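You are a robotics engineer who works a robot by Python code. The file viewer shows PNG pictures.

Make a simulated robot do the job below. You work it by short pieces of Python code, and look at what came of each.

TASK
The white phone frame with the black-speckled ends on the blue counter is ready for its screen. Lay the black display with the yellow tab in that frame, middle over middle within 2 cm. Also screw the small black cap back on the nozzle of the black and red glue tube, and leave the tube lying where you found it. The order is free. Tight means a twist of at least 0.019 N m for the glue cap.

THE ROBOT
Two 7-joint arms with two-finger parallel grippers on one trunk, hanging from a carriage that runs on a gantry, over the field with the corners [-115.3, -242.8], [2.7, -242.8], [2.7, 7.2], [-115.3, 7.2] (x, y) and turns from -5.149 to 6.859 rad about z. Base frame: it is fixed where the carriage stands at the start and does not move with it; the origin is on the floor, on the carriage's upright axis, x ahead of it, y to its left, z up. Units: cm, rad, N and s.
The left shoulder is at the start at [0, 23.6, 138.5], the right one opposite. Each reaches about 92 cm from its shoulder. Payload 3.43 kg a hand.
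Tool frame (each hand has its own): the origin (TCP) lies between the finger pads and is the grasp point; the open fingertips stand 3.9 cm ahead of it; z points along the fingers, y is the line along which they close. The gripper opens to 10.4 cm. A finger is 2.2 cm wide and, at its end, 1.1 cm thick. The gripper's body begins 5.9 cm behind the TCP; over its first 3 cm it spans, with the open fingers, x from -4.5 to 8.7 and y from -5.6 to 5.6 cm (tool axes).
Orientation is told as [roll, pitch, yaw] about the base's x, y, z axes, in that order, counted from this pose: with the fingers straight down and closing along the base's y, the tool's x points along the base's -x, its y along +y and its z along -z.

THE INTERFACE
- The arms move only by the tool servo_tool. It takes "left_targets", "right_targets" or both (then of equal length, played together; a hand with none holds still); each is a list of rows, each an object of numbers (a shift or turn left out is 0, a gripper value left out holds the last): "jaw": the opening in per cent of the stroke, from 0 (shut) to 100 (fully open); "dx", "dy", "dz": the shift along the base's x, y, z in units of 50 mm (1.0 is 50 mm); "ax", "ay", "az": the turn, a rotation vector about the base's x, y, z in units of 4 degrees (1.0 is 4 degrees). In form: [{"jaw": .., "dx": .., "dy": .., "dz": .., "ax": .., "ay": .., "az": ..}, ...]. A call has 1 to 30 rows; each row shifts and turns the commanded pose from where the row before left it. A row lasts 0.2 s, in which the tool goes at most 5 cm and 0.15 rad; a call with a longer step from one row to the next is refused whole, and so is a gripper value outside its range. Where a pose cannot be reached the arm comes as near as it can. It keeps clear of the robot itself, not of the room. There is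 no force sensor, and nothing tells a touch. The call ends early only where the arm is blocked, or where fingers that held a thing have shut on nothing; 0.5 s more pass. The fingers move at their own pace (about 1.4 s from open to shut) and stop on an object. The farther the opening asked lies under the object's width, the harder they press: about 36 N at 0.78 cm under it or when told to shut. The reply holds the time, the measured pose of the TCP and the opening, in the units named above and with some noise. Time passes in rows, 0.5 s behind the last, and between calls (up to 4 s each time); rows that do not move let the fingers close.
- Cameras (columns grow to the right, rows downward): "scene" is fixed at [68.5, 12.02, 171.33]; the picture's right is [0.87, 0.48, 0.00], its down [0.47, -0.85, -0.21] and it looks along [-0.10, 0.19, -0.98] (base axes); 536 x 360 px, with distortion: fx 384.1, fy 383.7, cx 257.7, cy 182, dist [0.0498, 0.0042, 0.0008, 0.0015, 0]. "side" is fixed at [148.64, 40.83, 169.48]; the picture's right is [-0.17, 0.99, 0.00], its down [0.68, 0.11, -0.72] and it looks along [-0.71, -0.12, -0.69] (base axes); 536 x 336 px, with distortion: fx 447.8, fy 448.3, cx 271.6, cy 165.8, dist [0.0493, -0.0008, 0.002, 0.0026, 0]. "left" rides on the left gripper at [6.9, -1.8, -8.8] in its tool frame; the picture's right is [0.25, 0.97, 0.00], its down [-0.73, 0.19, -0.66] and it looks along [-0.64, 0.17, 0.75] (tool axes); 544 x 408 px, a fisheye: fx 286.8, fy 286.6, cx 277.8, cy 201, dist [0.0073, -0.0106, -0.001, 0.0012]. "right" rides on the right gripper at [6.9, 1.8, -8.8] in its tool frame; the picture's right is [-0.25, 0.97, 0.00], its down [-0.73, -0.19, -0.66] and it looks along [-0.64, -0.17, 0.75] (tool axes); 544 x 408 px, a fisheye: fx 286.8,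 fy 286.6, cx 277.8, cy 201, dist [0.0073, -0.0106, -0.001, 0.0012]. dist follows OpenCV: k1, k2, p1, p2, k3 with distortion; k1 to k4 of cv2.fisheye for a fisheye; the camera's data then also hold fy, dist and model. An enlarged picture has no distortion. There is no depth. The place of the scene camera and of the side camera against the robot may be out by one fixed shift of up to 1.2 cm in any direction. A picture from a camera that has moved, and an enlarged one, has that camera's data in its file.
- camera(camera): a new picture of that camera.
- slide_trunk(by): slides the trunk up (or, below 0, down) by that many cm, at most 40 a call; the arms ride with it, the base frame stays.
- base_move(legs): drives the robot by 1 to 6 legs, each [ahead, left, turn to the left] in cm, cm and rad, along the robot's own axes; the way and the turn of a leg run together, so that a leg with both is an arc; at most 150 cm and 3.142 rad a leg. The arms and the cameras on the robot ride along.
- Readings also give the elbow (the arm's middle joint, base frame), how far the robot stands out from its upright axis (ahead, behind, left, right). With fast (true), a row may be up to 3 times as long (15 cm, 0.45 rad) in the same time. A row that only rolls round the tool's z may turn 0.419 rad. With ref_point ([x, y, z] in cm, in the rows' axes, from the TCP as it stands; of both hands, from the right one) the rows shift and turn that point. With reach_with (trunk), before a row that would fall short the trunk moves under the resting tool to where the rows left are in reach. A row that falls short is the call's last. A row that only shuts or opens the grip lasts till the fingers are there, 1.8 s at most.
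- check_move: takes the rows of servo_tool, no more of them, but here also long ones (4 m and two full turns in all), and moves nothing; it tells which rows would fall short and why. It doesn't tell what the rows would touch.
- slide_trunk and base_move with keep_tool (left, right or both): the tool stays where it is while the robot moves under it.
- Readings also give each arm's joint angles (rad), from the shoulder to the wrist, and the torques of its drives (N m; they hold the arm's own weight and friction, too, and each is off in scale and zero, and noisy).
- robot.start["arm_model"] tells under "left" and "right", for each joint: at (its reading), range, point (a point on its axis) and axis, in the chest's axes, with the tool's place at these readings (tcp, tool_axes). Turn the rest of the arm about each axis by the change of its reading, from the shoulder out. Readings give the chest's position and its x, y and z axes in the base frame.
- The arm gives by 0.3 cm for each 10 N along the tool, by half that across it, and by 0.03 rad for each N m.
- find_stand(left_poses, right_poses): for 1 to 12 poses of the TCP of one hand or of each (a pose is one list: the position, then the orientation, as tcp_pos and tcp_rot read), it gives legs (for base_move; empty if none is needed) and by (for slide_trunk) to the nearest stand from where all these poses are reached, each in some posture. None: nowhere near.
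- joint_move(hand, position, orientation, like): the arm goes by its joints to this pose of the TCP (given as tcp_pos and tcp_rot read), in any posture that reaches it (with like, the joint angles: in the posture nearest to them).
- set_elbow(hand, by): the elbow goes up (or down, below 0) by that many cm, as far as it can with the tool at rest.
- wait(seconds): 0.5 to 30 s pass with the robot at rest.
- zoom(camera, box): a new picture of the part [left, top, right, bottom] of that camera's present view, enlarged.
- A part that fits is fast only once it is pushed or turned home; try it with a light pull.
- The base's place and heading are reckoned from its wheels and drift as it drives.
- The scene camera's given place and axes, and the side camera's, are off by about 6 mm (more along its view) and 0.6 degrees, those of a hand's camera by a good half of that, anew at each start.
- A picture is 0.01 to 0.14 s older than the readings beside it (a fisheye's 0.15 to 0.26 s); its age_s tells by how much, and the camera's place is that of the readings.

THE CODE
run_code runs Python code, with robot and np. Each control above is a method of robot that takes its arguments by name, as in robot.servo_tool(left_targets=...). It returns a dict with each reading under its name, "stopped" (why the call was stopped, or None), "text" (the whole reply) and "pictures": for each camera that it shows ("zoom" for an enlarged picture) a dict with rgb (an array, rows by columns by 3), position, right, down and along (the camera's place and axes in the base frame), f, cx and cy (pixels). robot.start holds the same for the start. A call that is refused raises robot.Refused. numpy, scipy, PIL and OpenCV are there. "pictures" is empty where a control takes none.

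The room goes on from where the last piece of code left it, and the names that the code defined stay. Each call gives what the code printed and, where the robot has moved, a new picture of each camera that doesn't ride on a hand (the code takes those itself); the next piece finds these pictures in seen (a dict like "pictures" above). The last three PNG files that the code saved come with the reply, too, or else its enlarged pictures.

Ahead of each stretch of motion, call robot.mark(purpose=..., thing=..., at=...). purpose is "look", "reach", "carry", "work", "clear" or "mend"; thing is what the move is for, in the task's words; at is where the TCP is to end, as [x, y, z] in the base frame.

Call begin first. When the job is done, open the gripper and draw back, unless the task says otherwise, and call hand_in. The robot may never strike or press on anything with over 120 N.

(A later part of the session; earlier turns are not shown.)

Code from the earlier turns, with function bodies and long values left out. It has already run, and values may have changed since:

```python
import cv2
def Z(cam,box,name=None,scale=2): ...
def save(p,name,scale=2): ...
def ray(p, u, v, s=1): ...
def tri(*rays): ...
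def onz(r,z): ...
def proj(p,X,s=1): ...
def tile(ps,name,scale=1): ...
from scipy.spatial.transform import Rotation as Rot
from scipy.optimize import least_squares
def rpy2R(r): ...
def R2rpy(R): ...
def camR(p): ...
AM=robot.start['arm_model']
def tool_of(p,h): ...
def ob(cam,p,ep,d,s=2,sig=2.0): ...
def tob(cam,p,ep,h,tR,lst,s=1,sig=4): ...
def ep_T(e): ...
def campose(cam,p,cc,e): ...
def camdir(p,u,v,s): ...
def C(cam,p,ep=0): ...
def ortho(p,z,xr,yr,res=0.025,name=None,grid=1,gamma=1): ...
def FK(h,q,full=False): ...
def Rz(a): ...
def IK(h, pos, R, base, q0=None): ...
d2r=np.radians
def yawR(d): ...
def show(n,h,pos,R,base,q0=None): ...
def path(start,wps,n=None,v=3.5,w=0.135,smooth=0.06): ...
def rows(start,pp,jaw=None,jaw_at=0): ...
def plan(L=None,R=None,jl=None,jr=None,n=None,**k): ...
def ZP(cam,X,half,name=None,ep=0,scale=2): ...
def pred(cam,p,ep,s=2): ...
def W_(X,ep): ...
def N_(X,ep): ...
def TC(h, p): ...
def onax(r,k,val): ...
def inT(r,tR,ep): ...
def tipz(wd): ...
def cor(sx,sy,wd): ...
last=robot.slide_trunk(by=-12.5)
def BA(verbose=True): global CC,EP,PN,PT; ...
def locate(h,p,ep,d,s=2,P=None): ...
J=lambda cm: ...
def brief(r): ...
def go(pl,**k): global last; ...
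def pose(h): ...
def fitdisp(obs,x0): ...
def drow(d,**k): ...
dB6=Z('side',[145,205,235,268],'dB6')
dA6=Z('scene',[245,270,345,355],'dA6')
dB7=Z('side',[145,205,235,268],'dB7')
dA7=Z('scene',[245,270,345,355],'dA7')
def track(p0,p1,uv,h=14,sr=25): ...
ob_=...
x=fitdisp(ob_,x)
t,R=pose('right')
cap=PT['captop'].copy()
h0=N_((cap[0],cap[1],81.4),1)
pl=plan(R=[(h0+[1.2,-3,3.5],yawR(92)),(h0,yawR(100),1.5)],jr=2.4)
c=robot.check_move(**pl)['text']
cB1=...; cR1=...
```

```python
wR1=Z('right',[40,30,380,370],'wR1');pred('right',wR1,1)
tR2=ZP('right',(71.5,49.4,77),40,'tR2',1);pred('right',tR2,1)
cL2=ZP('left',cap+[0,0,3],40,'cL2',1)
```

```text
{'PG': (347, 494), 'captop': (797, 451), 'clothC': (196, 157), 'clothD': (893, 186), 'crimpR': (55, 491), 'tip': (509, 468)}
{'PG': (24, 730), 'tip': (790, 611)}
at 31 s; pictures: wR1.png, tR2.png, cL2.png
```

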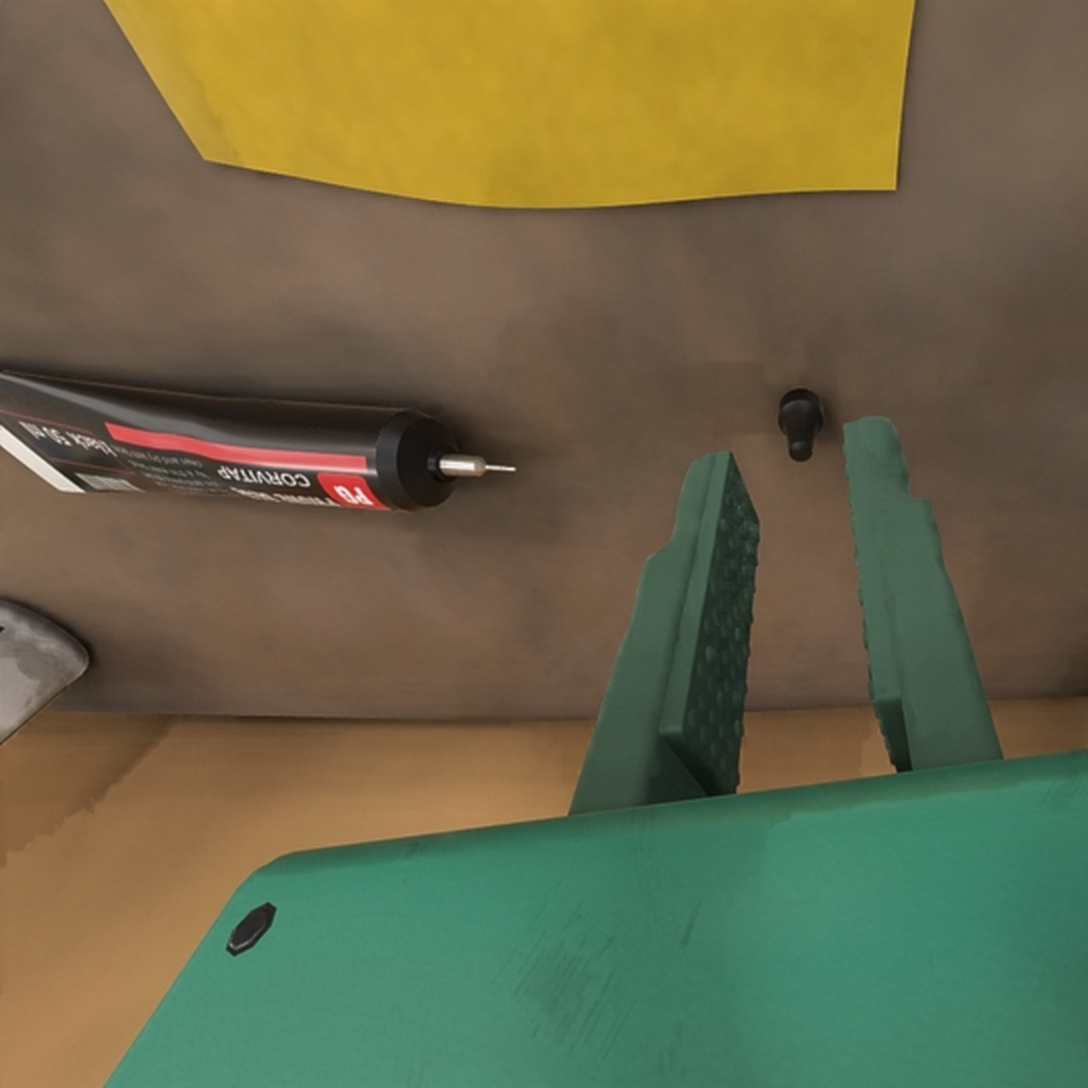

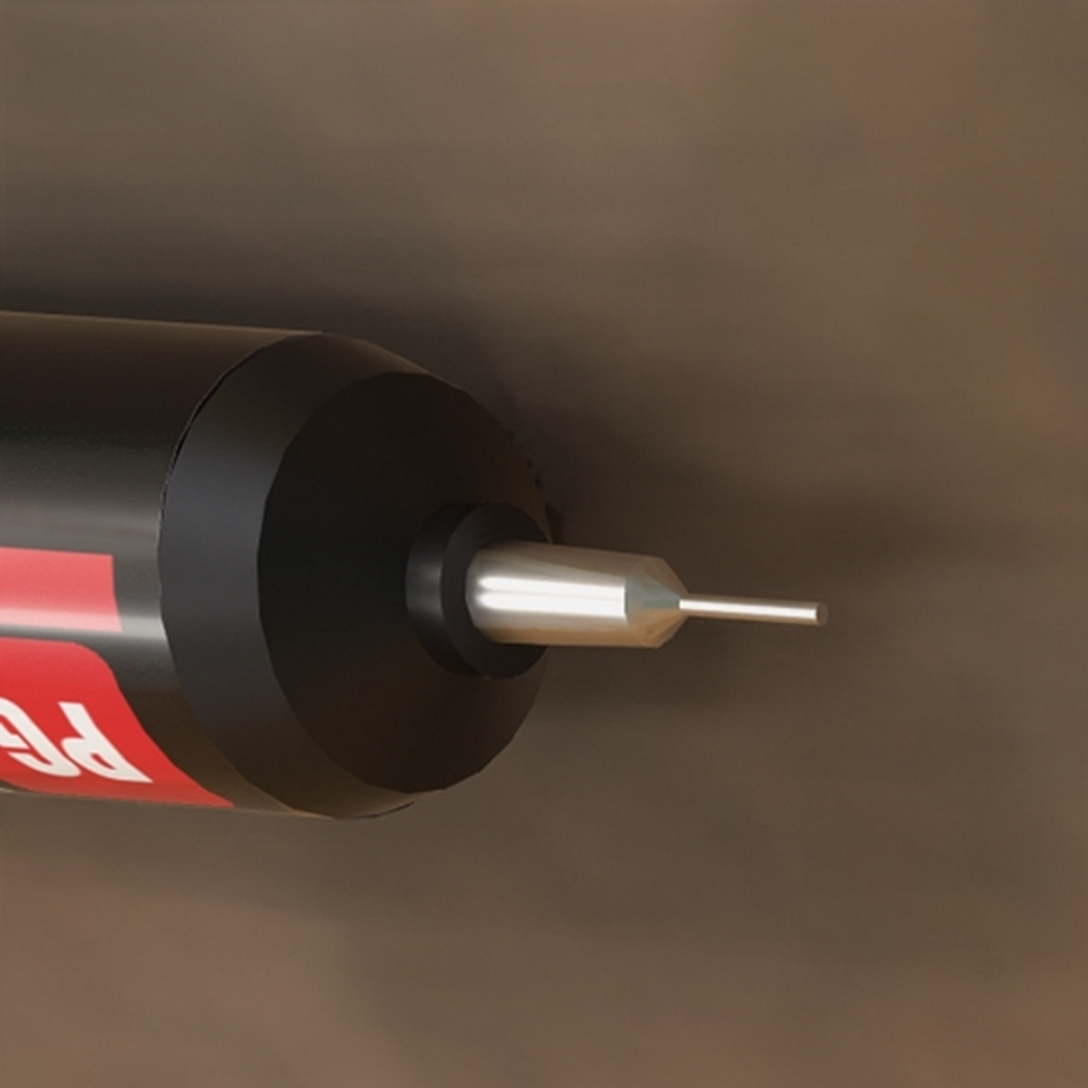

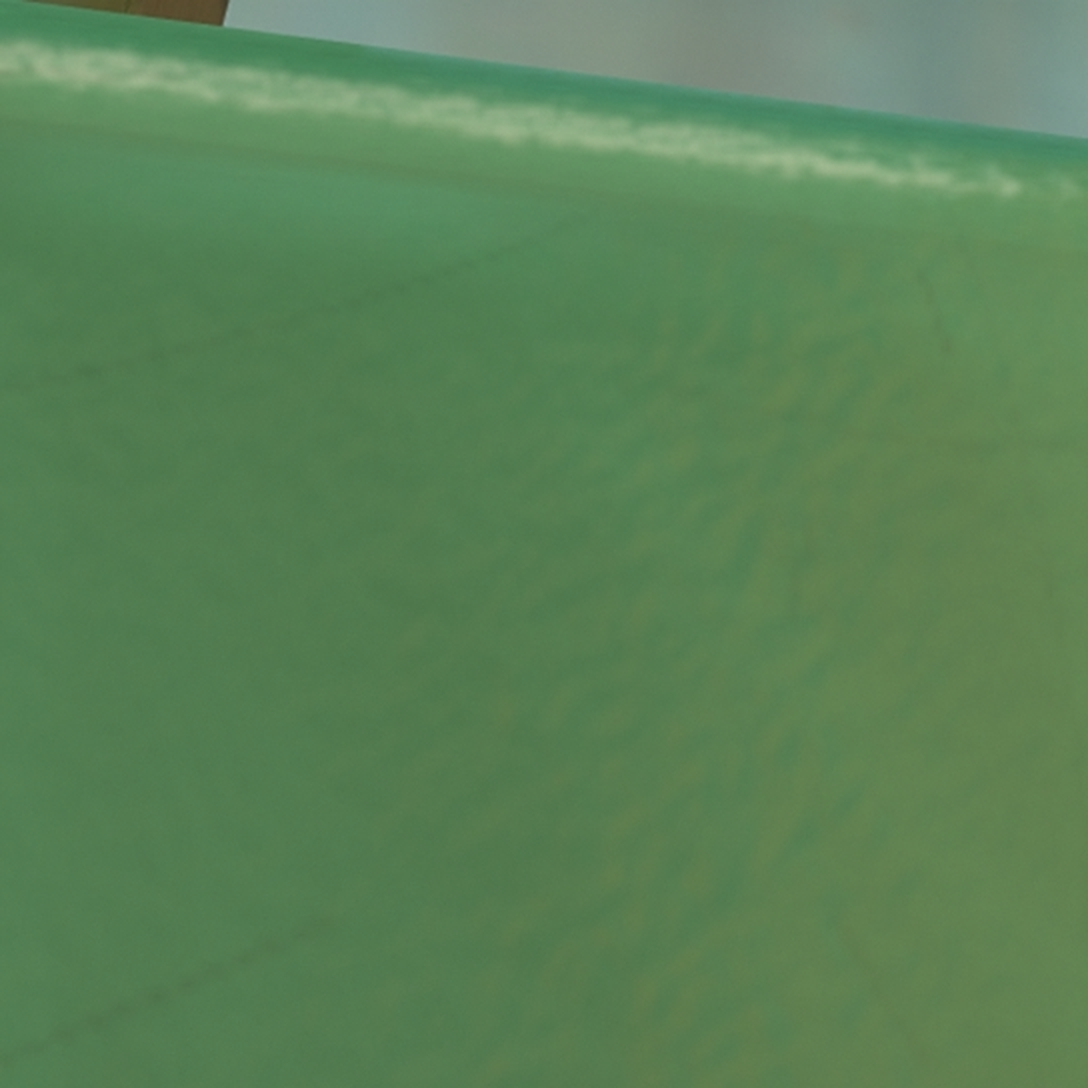

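```python
ob('right',wR1,1,{'clothC':(204,159),'clothD':(896,190),'crimpR':(59,491)},sig=1.5)
ob('right',tR2,1,{'tip':(822,614)},sig=3);ob('right',cR1,1,{'captop':(558,636)},sig=3)
ob('side',cB1,0,{'clothD':(174,295)},sig=3)
TR4=tool_of(cR1,'right')
tob('right',cR1,1,'right',TR4,[(cor(1,-1,2.39),(231,630)),(cor(-1,-1,2.39),(369,965)),(cor(1,1,2.39),(756,507))],s=2,sig=7)
tob('side',cB1,1,'right',TR4,[(cor(1,1,2.39),(443,229))],s=2,sig=3)
BA()
def key(h,t):return (h,)+tuple(np.round(t,2))
def toolW(h,p,ep):
    t,R=tool_of(p,h);n=PN.get(key(h,t),np.zeros(6));Re,te=ep_T(EP[ep])
    return Re@(t+n[:3])+te,Re@Rot.from_rotvec(n[3:]).as_matrix()@R
def CW(h,p,tR):
    q=TC(h,p);t,R=tR;q.update(position=t+R@q['position'],right=R@q['right'],down=R@q['down'],along=R@q['along']);return q
t,R=toolW('right',cR1,1);print(t,R2rpy(R),'captop in tool',R.T@(PT['captop']-t))
def circ(c,n,r,N=60):
    n=np.array(n,float);n/=np.linalg.norm(n);a=np.cross(n,[0.3,0.5,0.2]);a/=np.linalg.norm(a);b=np.cross(n,a);th=np.linspace(0,2*np.pi,N)
    return np.array(c)+r*(np.outer(np.cos(th),a)+np.outer(np.sin(th),b))
def fitring(q,c0,n,pts,x0=(0,0.5),s=2):
    def f(x):
        c=c0+x[0]*n;o=[]
        for uv in pts:
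            a,d=ray(q,*uv,s);o.append(np.linalg.norm(a+d*((c-a)@n)/(d@n)-c)-x[1])
        return o
    r=least_squares(f,x0);return r.x,np.abs(r.fun).max()
q=CW('right',cR1,(t,R));dn=np.array([0,0,-1.])
print('top',fitring(q,PT['captop'],dn,[(503,636),(613,634),(558,684),(557,588)],(0,0.3)))
print('skirt top',fitring(q,PT['captop'],dn,[(453,497),(664,492),(554,394),(493,416),(617,411),(474,545),(648,540)],(1.6,0.6)))
print('base',fitring(q,PT['captop'],dn,[(554,340),(495,362),(615,357),(471,386),(641,380),(461,412),(657,410)],(2.3,0.6)))
```

```text
rms 0.35846862856389516 EP [[0.0, 0.0, 0.0], [0.0587, -0.0436, 0.0018]]
scene [ 0.941 -0.482  0.441] [ 0.256  0.45  -0.049]
side [0.539 0.36  0.229] [-0.012  0.059  0.075]
left [-0.353 -0.186 -0.059] [ 0.017 -0.1    0.155]
right [ 0.066 -0.354  0.014] [0.006 0.221 0.183]
left [ 30.08  48.84 101.  ] [-0.016  0.028 -0.016] [0.011 0.013 0.019]
left [ 38.9   44.65 104.35] [-0.026 -0.018 -0.009] [ 0.    -0.011 -0.02 ]
right [ 51.58  -1.71 106.47] [ 0.023  0.009 -0.019] [ 0.014  0.018 -0.008]
right [59.08  6.38 87.62] [ 0.06  -0.033  0.017] [-0.021 -0.02  -0.023]
right [59.12  6.21 99.99] [-0.039  0.135  0.045] [0.045 0.014 0.012]
right [62.63 49.01 81.65] [ 0.04  -0.032  0.031] [-0.001  0.006  0.019]
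right [65.29 12.9  82.19] [-0.045 -0.098 -0.046] [ 0.003 -0.002  0.011]
PG [74.241 49.419 78.143] [0.091 0.087 0.07 ]
QC [65.331 13.96  79.277] [0.071 0.07  0.054]
captop [62.61  49.288 77.796] [0.081 0.077 0.059]
clothA [58.075 29.583 75.559] [0.074 0.09  0.077]
clothB [72.73  27.883 75.715] [0.082 0.092 0.08 ]
clothC [74.75  42.451 75.65 ] [0.086 0.082 0.066]
clothD [60.095 44.142 75.645] [0.078 0.074 0.062]
crimpL [85.58  45.789 75.944] [0.097 0.096 0.079]
crimpR [85.956 50.26  75.537] [0.1   0.098 0.077]
d1 [86.893  9.424 75.867] [0.092 0.087 0.076]
d2 [85.972  5.442 75.873] [0.093 0.086 0.076]
d3 [83.672  5.313 75.884] [0.091 0.083 0.075]
d4 [74.416  7.668 75.902] [0.082 0.076 0.068]
flex [91.006  5.697 75.614] [0.098 0.091 0.079]
flex2 [94.865  8.193 75.624] [0.122 0.096 0.106]
mark [85.259 47.754 75.891] [0.098 0.097 0.08 ]
n1 [63.612 16.92  79.282] [0.069 0.069 0.051]
n1tl [62.85  17.533 79.265] [0.069 0.07  0.055]
n2 [65.356 16.914 79.278] [0.07  0.07  0.052]
sq [75.314  9.93  75.884] [0.081 0.076 0.066]
tab [67.72  22.827 79.278] [0.072 0.074 0.055]
tip [70.299 49.519 77.306] [0.086 0.082 0.065]
[62.638 49.05  81.683] [-0.002 -0.001  1.749] captop in tool [-0.235 -0.008  3.887]
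top (array([-0.008,  0.299]), np.float64(0.004977486850300861))
skirt top (array([1.589, 0.617]), np.float64(0.00467363324743808))
base (array([2.291, 0.611]), np.float64(0.004436419427013005))
at 31 s; pictures: none, as the robot has not moved
```

```python
tip=PT['tip'];cm=(PT['crimpL']+PT['crimpR'])/2-[0,0,0.05]
q=CW('right',tR2,(t,R))
rings={'metal top':[(664,558),(683,582),(686,615),(657,647),(632,637),(624,595),(636,560)],
'metal base':[(498,543),(476,555),(466,578),(468,610),(483,635),(500,643)],
'neck top':[(499,501),(466,515),(444,556),(441,600),(455,648),(490,677),(522,672),(535,521)],
'neck base':[(446,505),(420,527),(407,570),(410,618),(430,657)],
'shoulder top':[(392,372),(320,405),(271,485),(258,555),(265,645),(298,722),(360,778),(420,794),(480,772),(525,712)],
'body top':[(290,339),(225,377),(180,445),(160,530),(164,635),(200,725),(275,800)]}
ax=(cm-tip)/np.linalg.norm(cm-tip);print(ax,np.linalg.norm(cm-tip))
TUBE={}
for k,v in rings.items():TUBE[k],e=fitring(q,tip,ax,v,(2,0.5));print(k,TUBE[k],e)
tube0=dict(tip=tip.copy(),ax=ax.copy(),PT={k:PT[k].copy() for k in('tip','PG','crimpL','crimpR','mark')})
d=PT['captop']-t;d[2]=-3.6;print(d)
fr=np.array([0.15,0.25,0.25,0.18,0.11,0.06,0,0]);fx=np.array([0.4,0.4,0.2,0,0,0,0,0])
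go(dict(right_targets=[drow((d[0]*a,d[1]*a,d[2]*b),jaw=J(1.95)) for a,b in zip(fx,fr)]))
cR2=ZP('right',cap-[0,0,1.0],55,'cR2',1);pred('right',cR2,1)
wR2=Z('right',[40,30,380,370],'wR2');pred('right',wR2,1)
cB2=ZP('side',cap+[0,0,-0.5],28,'cB2',1)
```

```text
[ 0.99  -0.096 -0.103] 15.624477711420598
metal top [0.971 0.277] 0.02093588121847434
metal base [1.891 0.285] 0.017891628141737947
neck top [1.884 0.498] 0.005813595891463741
neck base [2.083 0.495] 0.005892013777067995
shoulder top [2.385 1.186] 0.022031993079258072
body top [2.776 1.375] 0.008867835133057334
[-0.028  0.238 -3.6  ]
stopped None t 32.8
left [30.08, 48.74, 88.4] [0.005, 0.0, 0.0] 5.03 [-0.63, 0.483, 0.478, 0.82, 2.344, 2.227, 1.758] [-0.32, 22.1, 18.39, 9.72, -0.06, 0.19, 0.19] [-1.05, 28.09, 105.63]
right [62.71, 49.37, 78.18] [-0.003, -0.003, 1.749] 2.02 [0.302, 0.908, -0.155, 0.721, 2.594, 1.772, 1.761] [1.91, 22.41, 15.12, 10.63, 0.29, -0.26, -0.53] [40.23, 20.06, 106.99]
right joints allow a turn about the tool's z of: [1.222, -4.712]
chest position: [1.89, 6.84, 126.12]
{'captop': (546, 703)}
{'PG': (241, 580), 'captop': (802, 530), 'clothC': (8, 160), 'clothD': (928, 200), 'tip': (447, 546)}
at 33 s; pictures: scene, side, cR2.png, wR2.png, cB2.png
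```

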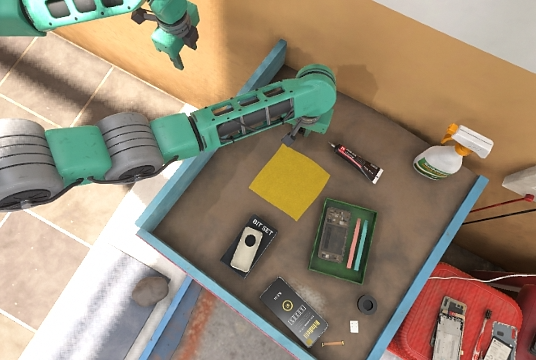

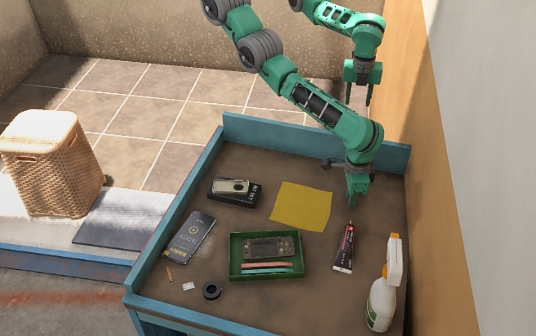

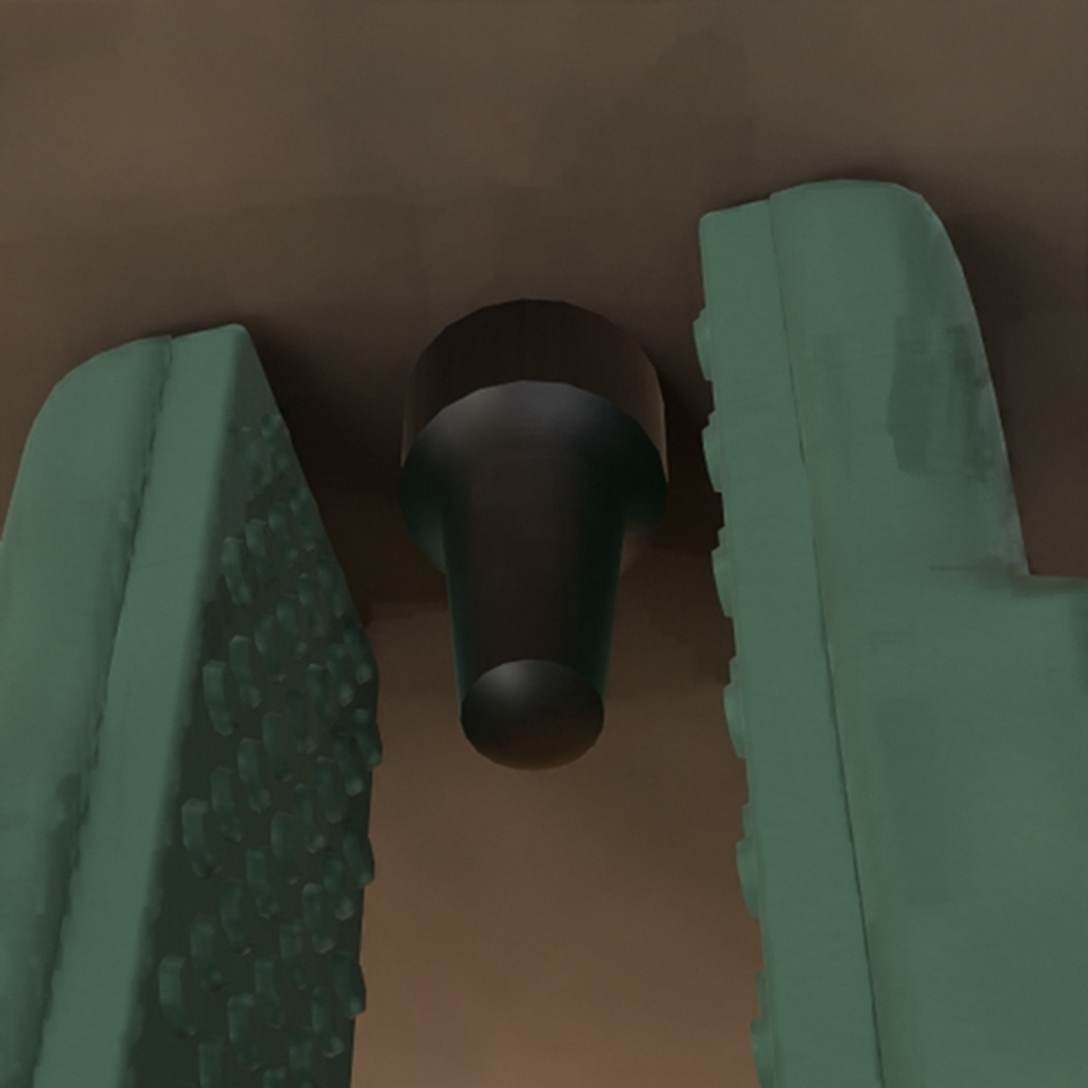

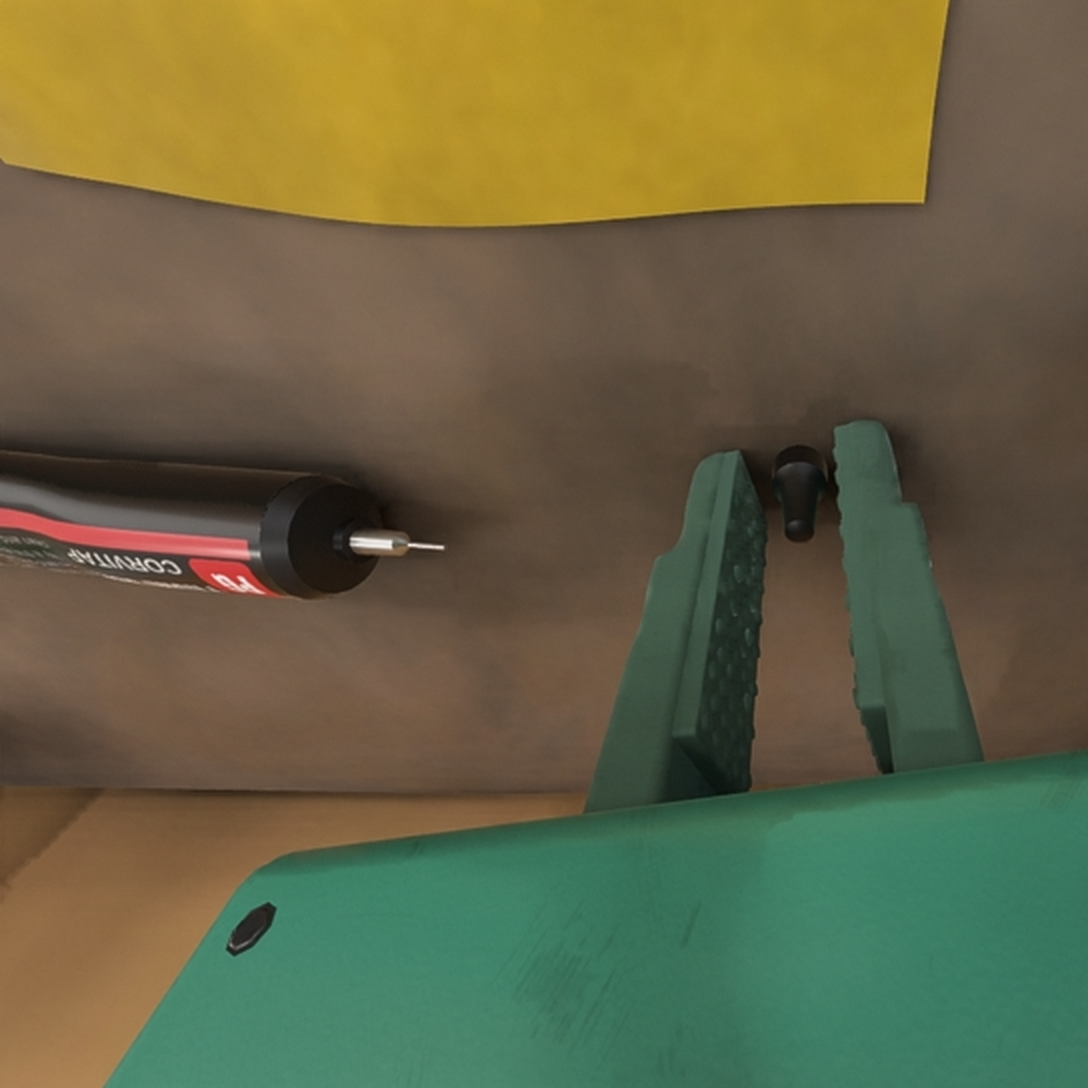

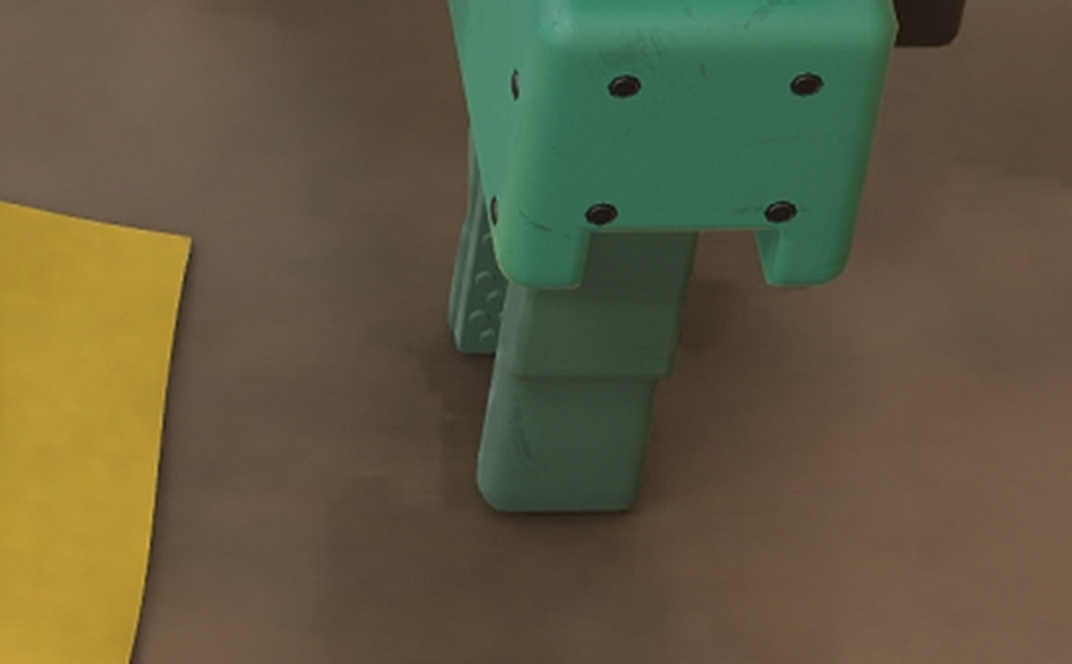

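```python
ob('right',wR2,1,{'clothC':(4,162),'clothD':(924,203),'tip':(443,548)},sig=1.5)
ob('right',cR2,1,{'captop':(533,715)},sig=3)
TR5=tool_of(cR2,'right')
tob('right',cR2,1,'right',TR5,[(cor(1,-1,2.02),(240,322)),(cor(-1,-1,2.02),(379,680)),(cor(1,1,2.02),(699,215))],s=2,sig=7)
tob('side',cB2,1,'right',TR5,[(cor(1,1,2.02),(459,353))],s=2,sig=3)
BA(False)
t,R=toolW('right',cR2,1);print(t,R2rpy(R),'captop in tool',R.T@(PT['captop']-t),PT['captop'],PT['tip'])
q=TC('right',cR2)
print([proj(q,cor(*c,2.02),2) for c in((1,-1),(-1,-1),(1,1))])
q=CW('right',cR2,(t,R))
print('skirt top',fitring(q,PT['captop'],dn,[(401,492),(668,485),(526,380),(450,403),(607,398),(425,550),(650,545)],(1.6,0.6)))
print('base',fitring(q,PT['captop'],dn,[(526,298),(486,305),(452,322),(424,349),(566,301),(604,318),(636,343)],(2.3,0.6)))
```

```text
rms 0.3627391422585695 EP [[0.0, 0.0, 0.0], [0.0586, -0.0671, 0.0021]]
[62.658 49.438 78.043] [-0.    -0.002  1.749] captop in tool [0.142 0.067 0.241] [62.618 49.286 77.802] [70.31  49.516 77.315]
[array([243.056, 322.964]), array([378.034, 671.484]), array([696.807, 217.191])]
skirt top (array([1.608, 0.613]), np.float64(0.01225056834759175))
base (array([2.311, 0.609]), np.float64(0.007118442170582662))
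at 33 s; pictures: none, as the robot has not moved
```

```python
d=R@np.array([0.13,0.06,0.11])
go(dict(right_targets=[drow(d),drow((0,0,0)),dict(jaw=J(0.85)),drow((0,0,0)),drow((0,0,0)),drow((0,0,0))]))
cR3=ZP('right',cap-[0,0,1.0],55,'cR3',1);pred('right',cR3,1)
wR3=Z('right',[40,30,380,370],'wR3');pred('right',wR3,1)
```

```text
stopped None t 34.6
left [30.09, 48.75, 88.41] [0.005, 0.0, 0.0] 5.03 [-0.63, 0.483, 0.478, 0.82, 2.344, 2.227, 1.758] [-0.13, 22.28, 18.57, 9.73, 0.01, 0.25, 0.17] [-1.05, 28.09, 105.63]
right [62.54, 49.23, 78.01] [-0.003, -0.003, 1.749] 1.16 [0.3, 0.901, -0.154, 0.728, 2.592, 1.773, 1.761] [1.03, 22.68, 15.18, 11.16, 0.39, -0.22, -0.6] [39.85, 19.49, 106.33]
right joints allow a turn about the tool's z of: [1.222, -4.712]
chest position: [1.89, 6.85, 126.12]
{'captop': (550, 705)}
{'PG': (225, 589), 'captop': (788, 538), 'clothD': (911, 210), 'tip': (433, 554)}
at 35 s; pictures: scene, side, cR3.png, wR3.png
```

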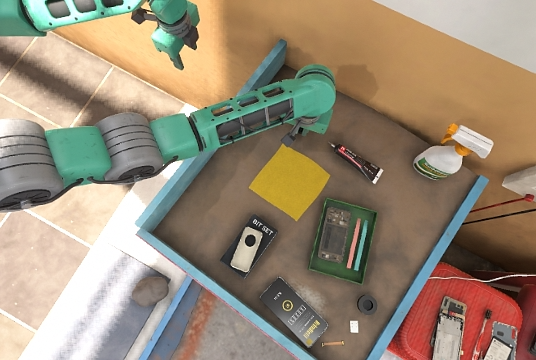

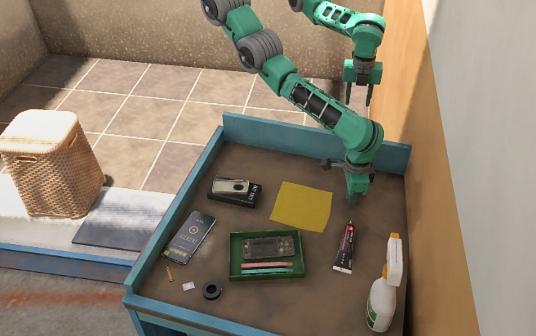

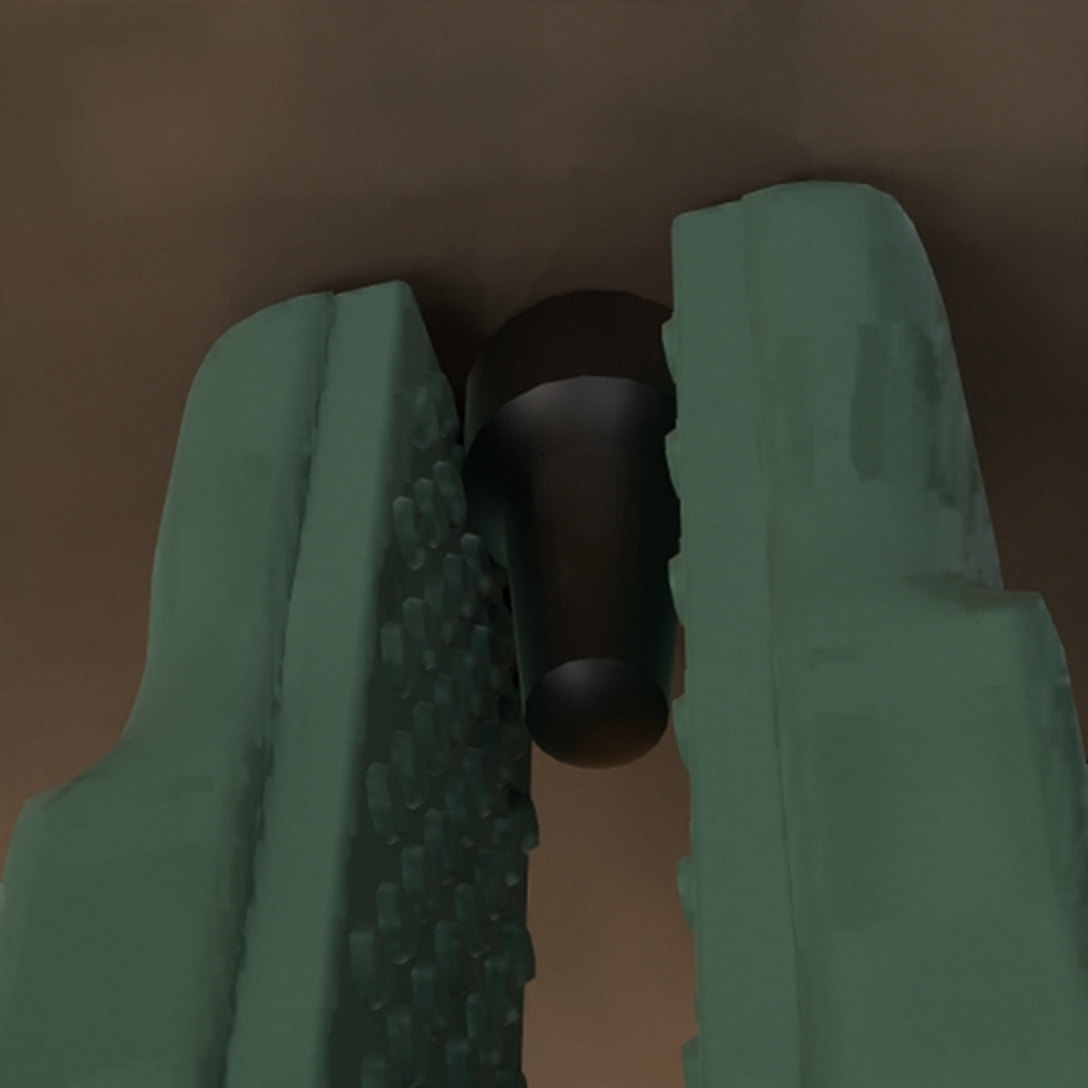

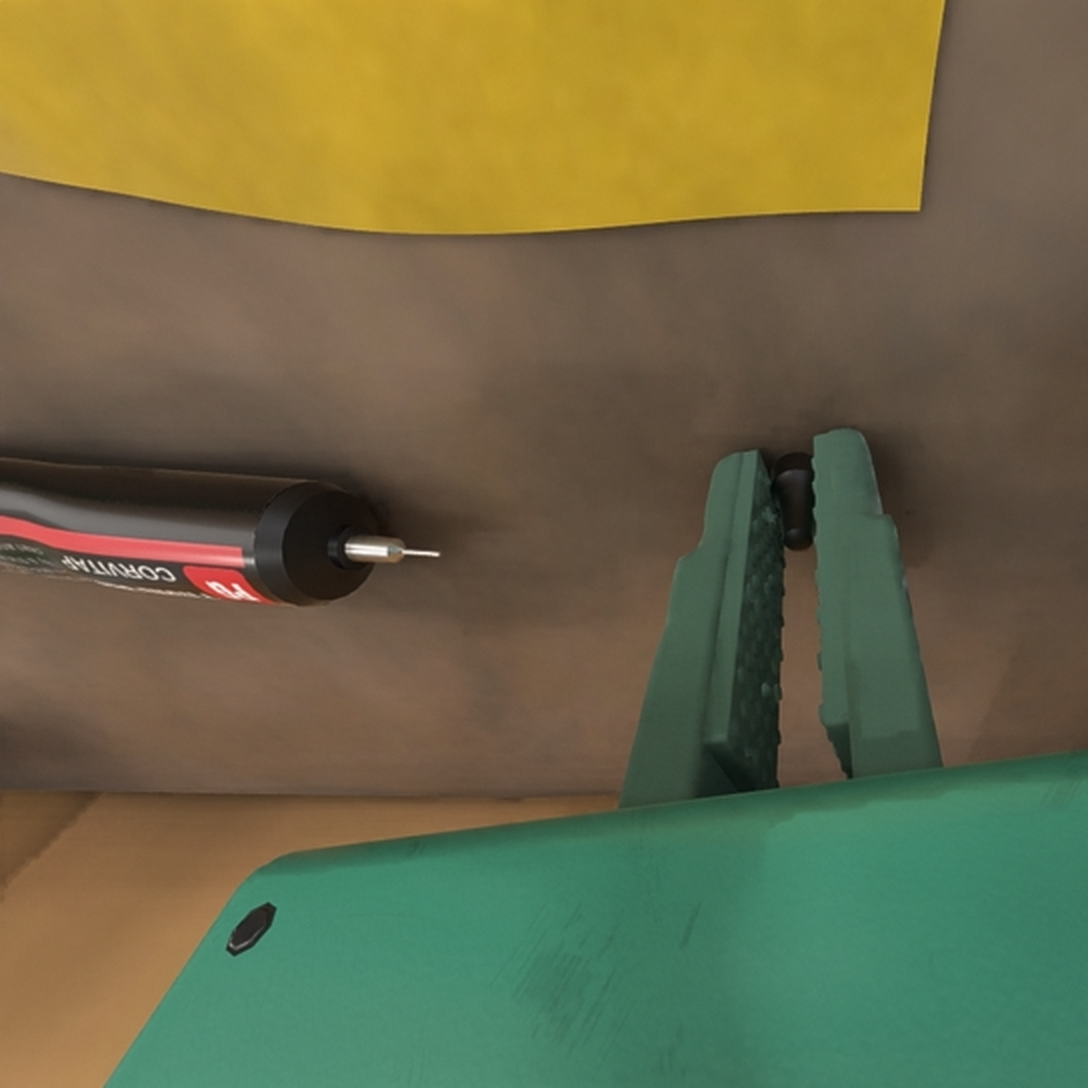

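```python
def unit(v):v=np.array(v,float);return v/np.linalg.norm(v)
def align(a,b):
    a,b=unit(a),unit(b);c=np.cross(a,b);s=np.linalg.norm(c)
    return np.eye(3) if s<1e-9 else Rot.from_rotvec(c/s*np.arctan2(s,a@b)).as_matrix()
tR,RR=pose('right');tL,RL=pose('left')
n_=unit((-0.60,-0.30,0.74));P=np.array([60.0,23,92.5])
Rs0=align(RR[:,2],-n_)@RR
TH=-34;bF=(2.0,6.9,126.1,d2r(TH))
pr=P+2.4*n_
q=show('R',"right",pr,Rs0,bF,last['right_joint angles'])
roll=-2.8-q[6];print('roll',roll)
RS=Rs0@Rz(roll)
for th in(-34,-10,20,50,70):q=show('R%d'%th,'right',pr,Rs0@Rz(-2.2),(2,6.9,126.1,d2r(th)),np.r_[q[:6],-1])
gT=tube0['tip']+4.7*tube0['ax'];gT[2]=75.5+0.35+tipz(2.75);RT=yawR(-5.6);print(gT)
ql=show('L tube','left',gT,RT,bF,last['left_joint angles'])
aT=RT.T@(-tube0['ax']);tipT=RT.T@(tube0['tip']-gT);print(aT,tipT)
for ph in(20,30,45,60):
    RLs=Rot.from_rotvec(n_*d2r(ph)).as_matrix()@align(-tube0['ax'],n_)@RT
    pl_=P+2.0*n_-RLs@tipT
    print(ph,RLs[:,2],pl_,np.degrees(Rot.from_matrix(RLs@RT.T).magnitude()));show(' L','left',pl_,RLs,bF,ql)
ql=last['left_joint angles']
for th in(70,30,0,-20,-34):ql=show('L%d'%th,'left',(37.5,47,92),yawR(0),(2,6.9,126.1,d2r(th)),ql)
```

```text
R [-1.058  0.834 -0.06   1.     2.805  1.218  1.523] err 0.00 elbow [ 12.   -1.  106.3] d 65.6
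roll -4.322969578943868
R-34 [-1.058  0.836 -0.064  1.002  2.805  1.218 -0.677] err 0.00 elbow [ 12.   -1.  106.3] d 65.6
R-10 [-0.767  0.577  0.005  1.33   2.65   1.397 -0.609] err 0.00 elbow [ 15.2  -4.7 101.1] d 59.8
R20 [-0.369  0.234  0.068  1.75   2.494  1.594 -0.584] err 0.00 elbow [19.2 -7.3 96.1] d 49.9
R50 [ 0.117 -0.124  0.082  2.161  2.432  1.688 -0.603] err 0.00 elbow [20.8 -7.5 93.7] d 38.6
R70 [ 0.553 -0.359  0.052  2.407  2.507  1.646 -0.656] err 0.00 elbow [18.7 -5.5 94.4] d 31.7
[74.952 49.07  78.358]
L tube [0.955 0.826 0.095 0.523 2.609 1.735 2.149] err 0.00 elbow [ 40.5  36.  108.3] d 69.1
[ 0.995 -0.001 -0.103] [ 4.675 -0.006  1.052]
20 [-0.563 -0.362 -0.743] [62.488 24.368 91.642] 53.62507549142159
 L [ 0.684  1.589 -0.454  0.035  2.48   2.501  2.538] err 5.45 elbow [ 47.5  29.4 123. ] d 69.0
30 [-0.468 -0.506 -0.724] [62.342 24.589 91.614] 57.82115558075416
 L [0.746 0.225 1.256 0.035 2.363 2.862 2.402] err 1.25 elbow [ 35.   29.5 112.6] d 60.6
45 [-0.297 -0.69  -0.66 ] [62.078 24.872 91.515] 66.29396789127267
 L [0.837 0.037 1.218 0.341 2.59  2.862 2.518] err 0.00 elbow [ 31.8  30.6 108.5] d 58.5
60 [-0.101 -0.825 -0.556] [61.777 25.08  91.354] 76.58823217137741
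 L [0.916 0.104 0.489 1.197 2.862 2.861 2.759] err 0.00 elbow [28.3 30.9 98.7] d 56.2
L70 [-0.715  0.833  0.289  0.596  2.407  2.13   1.9  ] err 0.00 elbow [  4.5  28.6 111.6] d 67.2
L30 [-0.129  0.023  0.836  1.112  2.083  2.594  1.689] err 0.00 elbow [  4.1  33.1 102.2] d 52.8
L0 [ 0.435 -0.521  1.076  1.47   1.962  2.735  1.526] err 0.00 elbow [  5.3  32.  100.3] d 41.1
L-20 [ 0.928 -0.785  1.104  1.7    1.975  2.72   1.396] err 0.00 elbow [  7.7  27.5 100.5] d 35.1
L-34 [ 1.338 -0.892  1.111  1.787  2.009  2.681  1.265] err 0.00 elbow [ 11.2  22.8 101. ] d 32.9
at 35 s; pictures: none, as the robot has not moved
```

```python
TH=-40;bF=(2.0,6.9,126.1,d2r(TH))
ql=show('L tube','left',gT,RT,bF,last['left_joint angles'])
for n_,P in((unit((-0.6,-0.3,0.74)),(59,21,92.5)),(unit((-0.5,-0.5,0.71)),(58,23,92.5)),(unit((-0.45,-0.6,0.66)),(57,25,92.5))):
    P=np.array(P);print(n_,P);Rs0=align(RR[:,2],-n_)@RR
    show('R',"right",P+2.4*n_,Rs0,bF,last['right_joint angles'])
    show('R70',"right",P+2.4*n_,Rs0,(2,6.9,126.1,d2r(70)),last['right_joint angles'])
    for ph in(45,60,75,90):
        RLs=Rot.from_rotvec(n_*d2r(ph)).as_matrix()@align(-tube0['ax'],n_)@RT
        pl_=P+2.0*n_-RLs@tipT
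        print(' ',ph,RLs[:,2],round(np.degrees(Rot.from_matrix(RLs@RT.T).magnitude())),end='');show(' L','left',pl_,RLs,bF,[0.9,0.2,0.4,1.2,2.5,2.3,2.4])
```

```text
L tube [1.093 0.704 0.182 0.608 2.577 1.804 2.085] err 0.00 elbow [ 40.6  34.7 106.4] d 67.9
[-0.601 -0.3    0.741] [59.  21.  92.5]
R [-1.106  0.804 -0.051  1.038  2.841  1.241  1.452] err 0.00 elbow [ 10.2  -1.1 105.6] d 65.0
R70 [ 0.59  -0.408  0.011  2.483  2.542  1.622  1.523] err 0.00 elbow [16.7 -6.6 94.9] d 30.0
  45 [-0.297 -0.69  -0.66 ] 66 L [ 0.946 -0.149  1.403  0.338  2.587  2.862  2.512] err 0.00 elbow [ 30.9  28.4 108.6] d 55.7
  60 [-0.101 -0.825 -0.556] 77 L [ 1.031 -0.113  0.749  1.141  2.854  2.862  2.738] err 0.00 elbow [27.4 28.5 99.3] d 53.5
  75 [ 0.106 -0.902 -0.419] 88 L [ 1.101 -0.128  0.635  1.308  2.862  2.862  2.766] err 6.73 elbow [25.5 28.5 97.8] d 51.8
  90 [ 0.31  -0.915 -0.259] 100 L [1.157 0.032 0.156 1.719 2.862 2.862 2.858] err 13.64 elbow [23.6 28.2 94.8] d 49.4
[-0.499 -0.499  0.709] [58.  23.  92.5]
R [-1.126  0.869 -0.228  1.209  2.862  1.359  1.485] err 5.27 elbow [  9.6  -0.8 104.9] d 63.9
R70 [ 0.7   -0.332 -0.162  2.566  2.862  1.567  1.48 ] err 0.32 elbow [15.8 -6.  94.8] d 30.1
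  45 [-0.167 -0.663 -0.73 ] 73 L [ 1.005 -0.321  1.317  0.734  2.564  2.862  2.73 ] err 0.00 elbow [ 27.2  28.1 105.1] d 51.8
  60 [ 0.056 -0.763 -0.644] 82 L [1.09  0.018 0.224 1.702 2.854 2.807 3.002] err 0.00 elbow [24.4 28.  95.1] d 48.9
  75 [ 0.279 -0.808 -0.518] 92 L [ 1.181  0.192 -0.228  2.029  2.862  2.862  2.986] err 6.10 elbow [22.7 27.9 93.9] d 46.7
  90 [ 0.487 -0.795 -0.363] 104 L [ 1.257  0.134 -0.228  2.117  2.862  2.862  3.002] err 12.89 elbow [20.9 27.3 93.6] d 44.3
[-0.45  -0.601  0.661] [57.  25.  92.5]
R [-1.157  0.843 -0.229  1.264  2.862  1.388  1.54 ] err 8.25 elbow [  8.8  -0.3 104.3] d 63.1
R70 [ 0.627 -0.309 -0.171  2.566  2.862  1.564  1.58 ] err 2.84 elbow [16.7 -6.2 94.6] d 30.3
  45 [-0.076 -0.625 -0.777] 76 L [ 1.056 -0.395  1.228  0.983  2.53   2.862  2.806] err 0.00 elbow [ 24.9  27.9 103.1] d 48.9
  60 [ 0.155 -0.705 -0.692] 85 L [ 1.149  0.192 -0.226  2.054  2.763  2.848  3.002] err 0.75 elbow [22.8 27.7 93.9] d 46.0
  75 [ 0.38  -0.733 -0.564] 95 L [ 1.261  0.137 -0.228  2.123  2.862  2.846  3.002] err 6.40 elbow [21.  27.4 93.6] d 44.2
  90 [ 0.581 -0.707 -0.403] 106 L [ 1.345  0.082 -0.228  2.207  2.862  2.862  3.002] err 12.88 elbow [19.3 26.6 93.4] d 41.9
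at 35 s; pictures: none, as the robot has not moved
```

```python
from scipy.optimize import minimize
RG=np.array(AM['left']['range'])
def both(x,th):
    Rb=Rz(th);b=np.array([2,6.9,126.1]);o=[]
    for h,q in(('left',x[:7]),('right',np.r_[x[7:13],0])):
        t,R,p=FK(h,q,True);o.append((Rb@t+b,Rb@R,p@Rb.T+b))
    return o
def opt(th,Pmin=(55,15,90)):
    def eq(x):
        (tl,Rl,_),(tr,Rr,_)=both(x,th);a=Rl@aT
        return np.r_[(tl+Rl@tipT-2*a-(tr+2.4*Rr[:,2]))/10,Rr[:,0]@a,Rr[:,1]@a]
    def ineq(x):
        (tl,Rl,pl),(tr,Rr,pr)=both(x,th);P=tr+2.4*Rr[:,2];a=Rl@aT;rg=np.r_[RG,RG[:6]]
        return np.r_[x[:13]-rg[:,0]-x[13],rg[:,1]-x[:13]-x[13],(P-Pmin)/10,(40-P[1])/10,((P-14*a)[2]-82)/10,-Rr[:,2]@a,(67-np.linalg.norm(pr[5]-pr[1]))/10,(67-np.linalg.norm(pl[5]-pl[1]))/10,x[3]-0.8]
    x0=np.r_[0.95,-0.1,0.9,0.9,2.6,2.7,2.5,-1.1,0.8,0,1,2.7,1.3,0]
    r=minimize(lambda x:-x[13],x0,method='SLSQP',constraints=[dict(type='eq',fun=eq),dict(type='ineq',fun=ineq)],options=dict(maxiter=80))
    (tl,Rl,pl),(tr,Rr,pr)=both(r.x,th)
    print(round(np.degrees(th)),r.success,'margin',r.x[13].round(2),'\n ql',r.x[:7],'qr',r.x[7:13],'\n P',tr+2.4*Rr[:,2],'n',Rl@aT,'zl',Rl[:,2],'elb',pl[3],pr[3])
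    return r.x
for th in(-40,-30,-15):opt(d2r(th))
```

```text
-40 True margin 0.62 
 ql [ 0.412 -0.536  1.042  1.95   2.246  2.246  2.386] qr [-1.231  0.557  0.174  0.714  0.432  1.144] 
 P [ 57.449  15.    107.156] n [-0.829  0.161 -0.535] zl [ 0.613 -0.089 -0.785] elb [19.913 24.162 99.877] [  5.896   0.083 102.843]
-30 True margin 0.67 
 ql [ 0.144 -0.484  0.99   1.898  2.195  2.195  2.334] qr [-1.186  0.507  0.214  0.703  0.502  1.414] 
 P [ 55.107  15.    105.281] n [-0.803  0.301 -0.514] zl [ 0.611 -0.061 -0.79 ] elb [17.133 25.998 99.47 ] [  7.018  -0.402 102.286]
-15 True margin 0.9 
 ql [-0.52   1.018  0.446  1.389  0.976  1.962  2.102] qr [-0.967  0.825  0.446  0.935  0.582  1.099] 
 P [ 55.     15.    151.526] n [-0.532  0.363 -0.765] zl [ 0.728  0.684 -0.048] elb [ 29.555   8.375 119.64 ] [ 17.536   2.551 113.942]
at 35 s; pictures: none, as the robot has not moved
```

```python
def opt(th,nz,Pmin=(55,15,90)):
    def eq(x):
        (tl,Rl,_),(tr,Rr,_)=both(x,th);a=Rl@aT
        return np.r_[(tl+Rl@tipT-2*a-(tr+2.4*Rr[:,2]))/10,Rr[:,0]@a,Rr[:,1]@a]
    def ineq(x):
        (tl,Rl,pl),(tr,Rr,pr)=both(x,th);P=tr+2.4*Rr[:,2];a=Rl@aT;rg=np.r_[RG,RG[:6]]
        return np.r_[x[:13]-rg[:,0]-x[13],rg[:,1]-x[:13]-x[13],(P-Pmin)/10,(40-P[1])/10,(100-P[2])/10,((P-14*a)[2]-82)/10,-Rr[:,2]@a,(67-np.linalg.norm(pr[5]-pr[1]))/10,(67-np.linalg.norm(pl[5]-pl[1]))/10,x[3]-0.8,a[2]-nz]
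    x0=np.r_[0.95,-0.1,0.9,0.9,2.6,2.7,2.5,-1.1,0.8,0,1,2.7,1.3,0]
    r=minimize(lambda x:-x[13],x0,method='SLSQP',constraints=[dict(type='eq',fun=eq),dict(type='ineq',fun=ineq)],options=dict(maxiter=80))
    (tl,Rl,pl),(tr,Rr,pr)=both(r.x,th)
    print(round(np.degrees(th)),nz,r.success,'margin',r.x[13].round(2),'\n ql',r.x[:7],'qr',r.x[7:13],'\n P',tr+2.4*Rr[:,2],'n',Rl@aT,'zl',Rl[:,2],'elb',pl[3],pr[3],'wr',pr[5])
    return r.x
for nz in(0.3,0.5,0.65):opt(d2r(-40),nz)
```

```text
-40 0.3 True margin 0.38 
 ql [ 0.641 -0.256  1.28   0.8    2.484  2.484  2.617] qr [-1.077  0.188  0.853  0.413  2.484  0.263] 
 P [60.778 15.    90.   ] n [-0.925 -0.232  0.3  ] zl [-0.125 -0.284 -0.951] elb [ 28.815  24.299 105.256] [  4.362  -4.2   105.28 ] wr [38.711  9.458 97.153]
-40 0.5 True margin 0.23 
 ql [ 0.753 -0.455  1.39   0.8    2.636  2.636  2.531] qr [-1.125  0.363  0.01   1.42   2.636  0.902] 
 P [55. 15. 90.] n [-0.847 -0.182  0.5  ] zl [-0.248 -0.521 -0.817] elb [ 25.281  25.412 104.991] [ 0.615 -4.898 97.3  ] wr [ 34.804  10.665 101.923]
-40 0.65 True margin 0.13 
 ql [ 0.829 -0.412  1.311  0.8    2.737  2.737  2.621] qr [-1.086  0.579 -0.229  1.531  2.737  1.199] 
 P [55.  15.  91.1] n [-0.725 -0.227  0.65 ] zl [-0.268 -0.67  -0.692] elb [ 25.617  26.082 104.16 ] [ 3.436 -4.393 98.671] wr [ 37.698   9.596 106.601]
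at 35 s; pictures: none, as the robot has not moved
```

```python
x=opt(d2r(-40),0.47,(63,17,92))
n_=unit((-0.865,-0.18,0.47));P=np.array([64,18,93.])
Rs0=align(RR[:,2],-n_)@RR;pr=P+2.4*n_
q=last['right_joint angles']
for th in(70,50,20,-10,-40):q=show('R%d'%th,'right',pr,Rs0,(2,6.9,126.1,d2r(th)),q)
for ph in(20,27,35,42):
    RLs=Rot.from_rotvec(n_*d2r(ph)).as_matrix()@align(-tube0['ax'],n_)@RT
    pl_=P-2.0*n_-RLs@tipT
    print(' ',ph,RLs[:,2],round(np.degrees(Rot.from_matrix(RLs@RT.T).magnitude())),end='');show(' L','left',pl_,RLs,bF,x[:7])
pl=plan(R=[(tR+[0,0,3.5],RR,2.5),(pr,Rs0@Rz(-1.3))],L=[((37.5,47,92),yawR(-5.6))])
print(len(pl['left_targets']),robot.check_move(**pl)['text'])
```

```text
-40 0.47 True margin 0.19 
 ql [ 0.809 -0.025  1.02   0.8    2.673  2.673  2.51 ] qr [-1.1    0.678 -0.059  1.07   2.673  0.735] 
 P [63. 17. 92.] n [-0.862 -0.19   0.47 ] zl [-0.186 -0.579 -0.794] elb [ 32.272  26.654 104.282] [  7.615  -2.335 102.514] wr [ 42.44   12.471 103.207]
R70 [ 0.563 -0.48  -0.064  2.434  2.343  1.075  1.861] err 0.00 elbow [14.2 -8.9 96. ] d 32.7
R50 [ 0.117 -0.229 -0.039  2.218  2.239  1.195  1.88 ] err 0.00 elbow [ 16.9 -11.2  93.8] d 38.8
R20 [-0.367  0.146 -0.051  1.839  2.282  1.154  1.866] err 0.00 elbow [ 15.8 -10.3  94.4] d 49.3
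R-10 [-0.758  0.487 -0.1    1.442  2.426  0.971  1.846] err 0.00 elbow [12.2 -6.9 98.2] d 58.7
R-40 [-1.113  0.786 -0.162  1.058  2.636  0.736  1.765] err 0.00 elbow [  8.7  -1.5 103.7] d 65.5
  20 [-0.301 -0.323 -0.897] 34 L [0.726 0.327 0.935 0.436 2.365 2.679 2.365] err 0.00 elbow [ 38.9  25.6 109.4] d 61.6
  27 [-0.26  -0.432 -0.864] 38 L [0.769 0.286 0.898 0.533 2.502 2.654 2.416] err 0.00 elbow [ 38.1  26.5 108. ] d 61.0
  35 [-0.207 -0.548 -0.81 ] 44 L [0.817 0.243 0.856 0.627 2.68  2.598 2.494] err 0.00 elbow [ 37.   27.3 106.4] d 60.4
  42 [-0.155 -0.641 -0.751] 50 L [0.856 0.204 0.833 0.683 2.847 2.528 2.57 ] err 0.00 elbow [ 36.   28.  105.3] d 60.0
17 every row is in reach
at 35 s; pictures: scene, side
```

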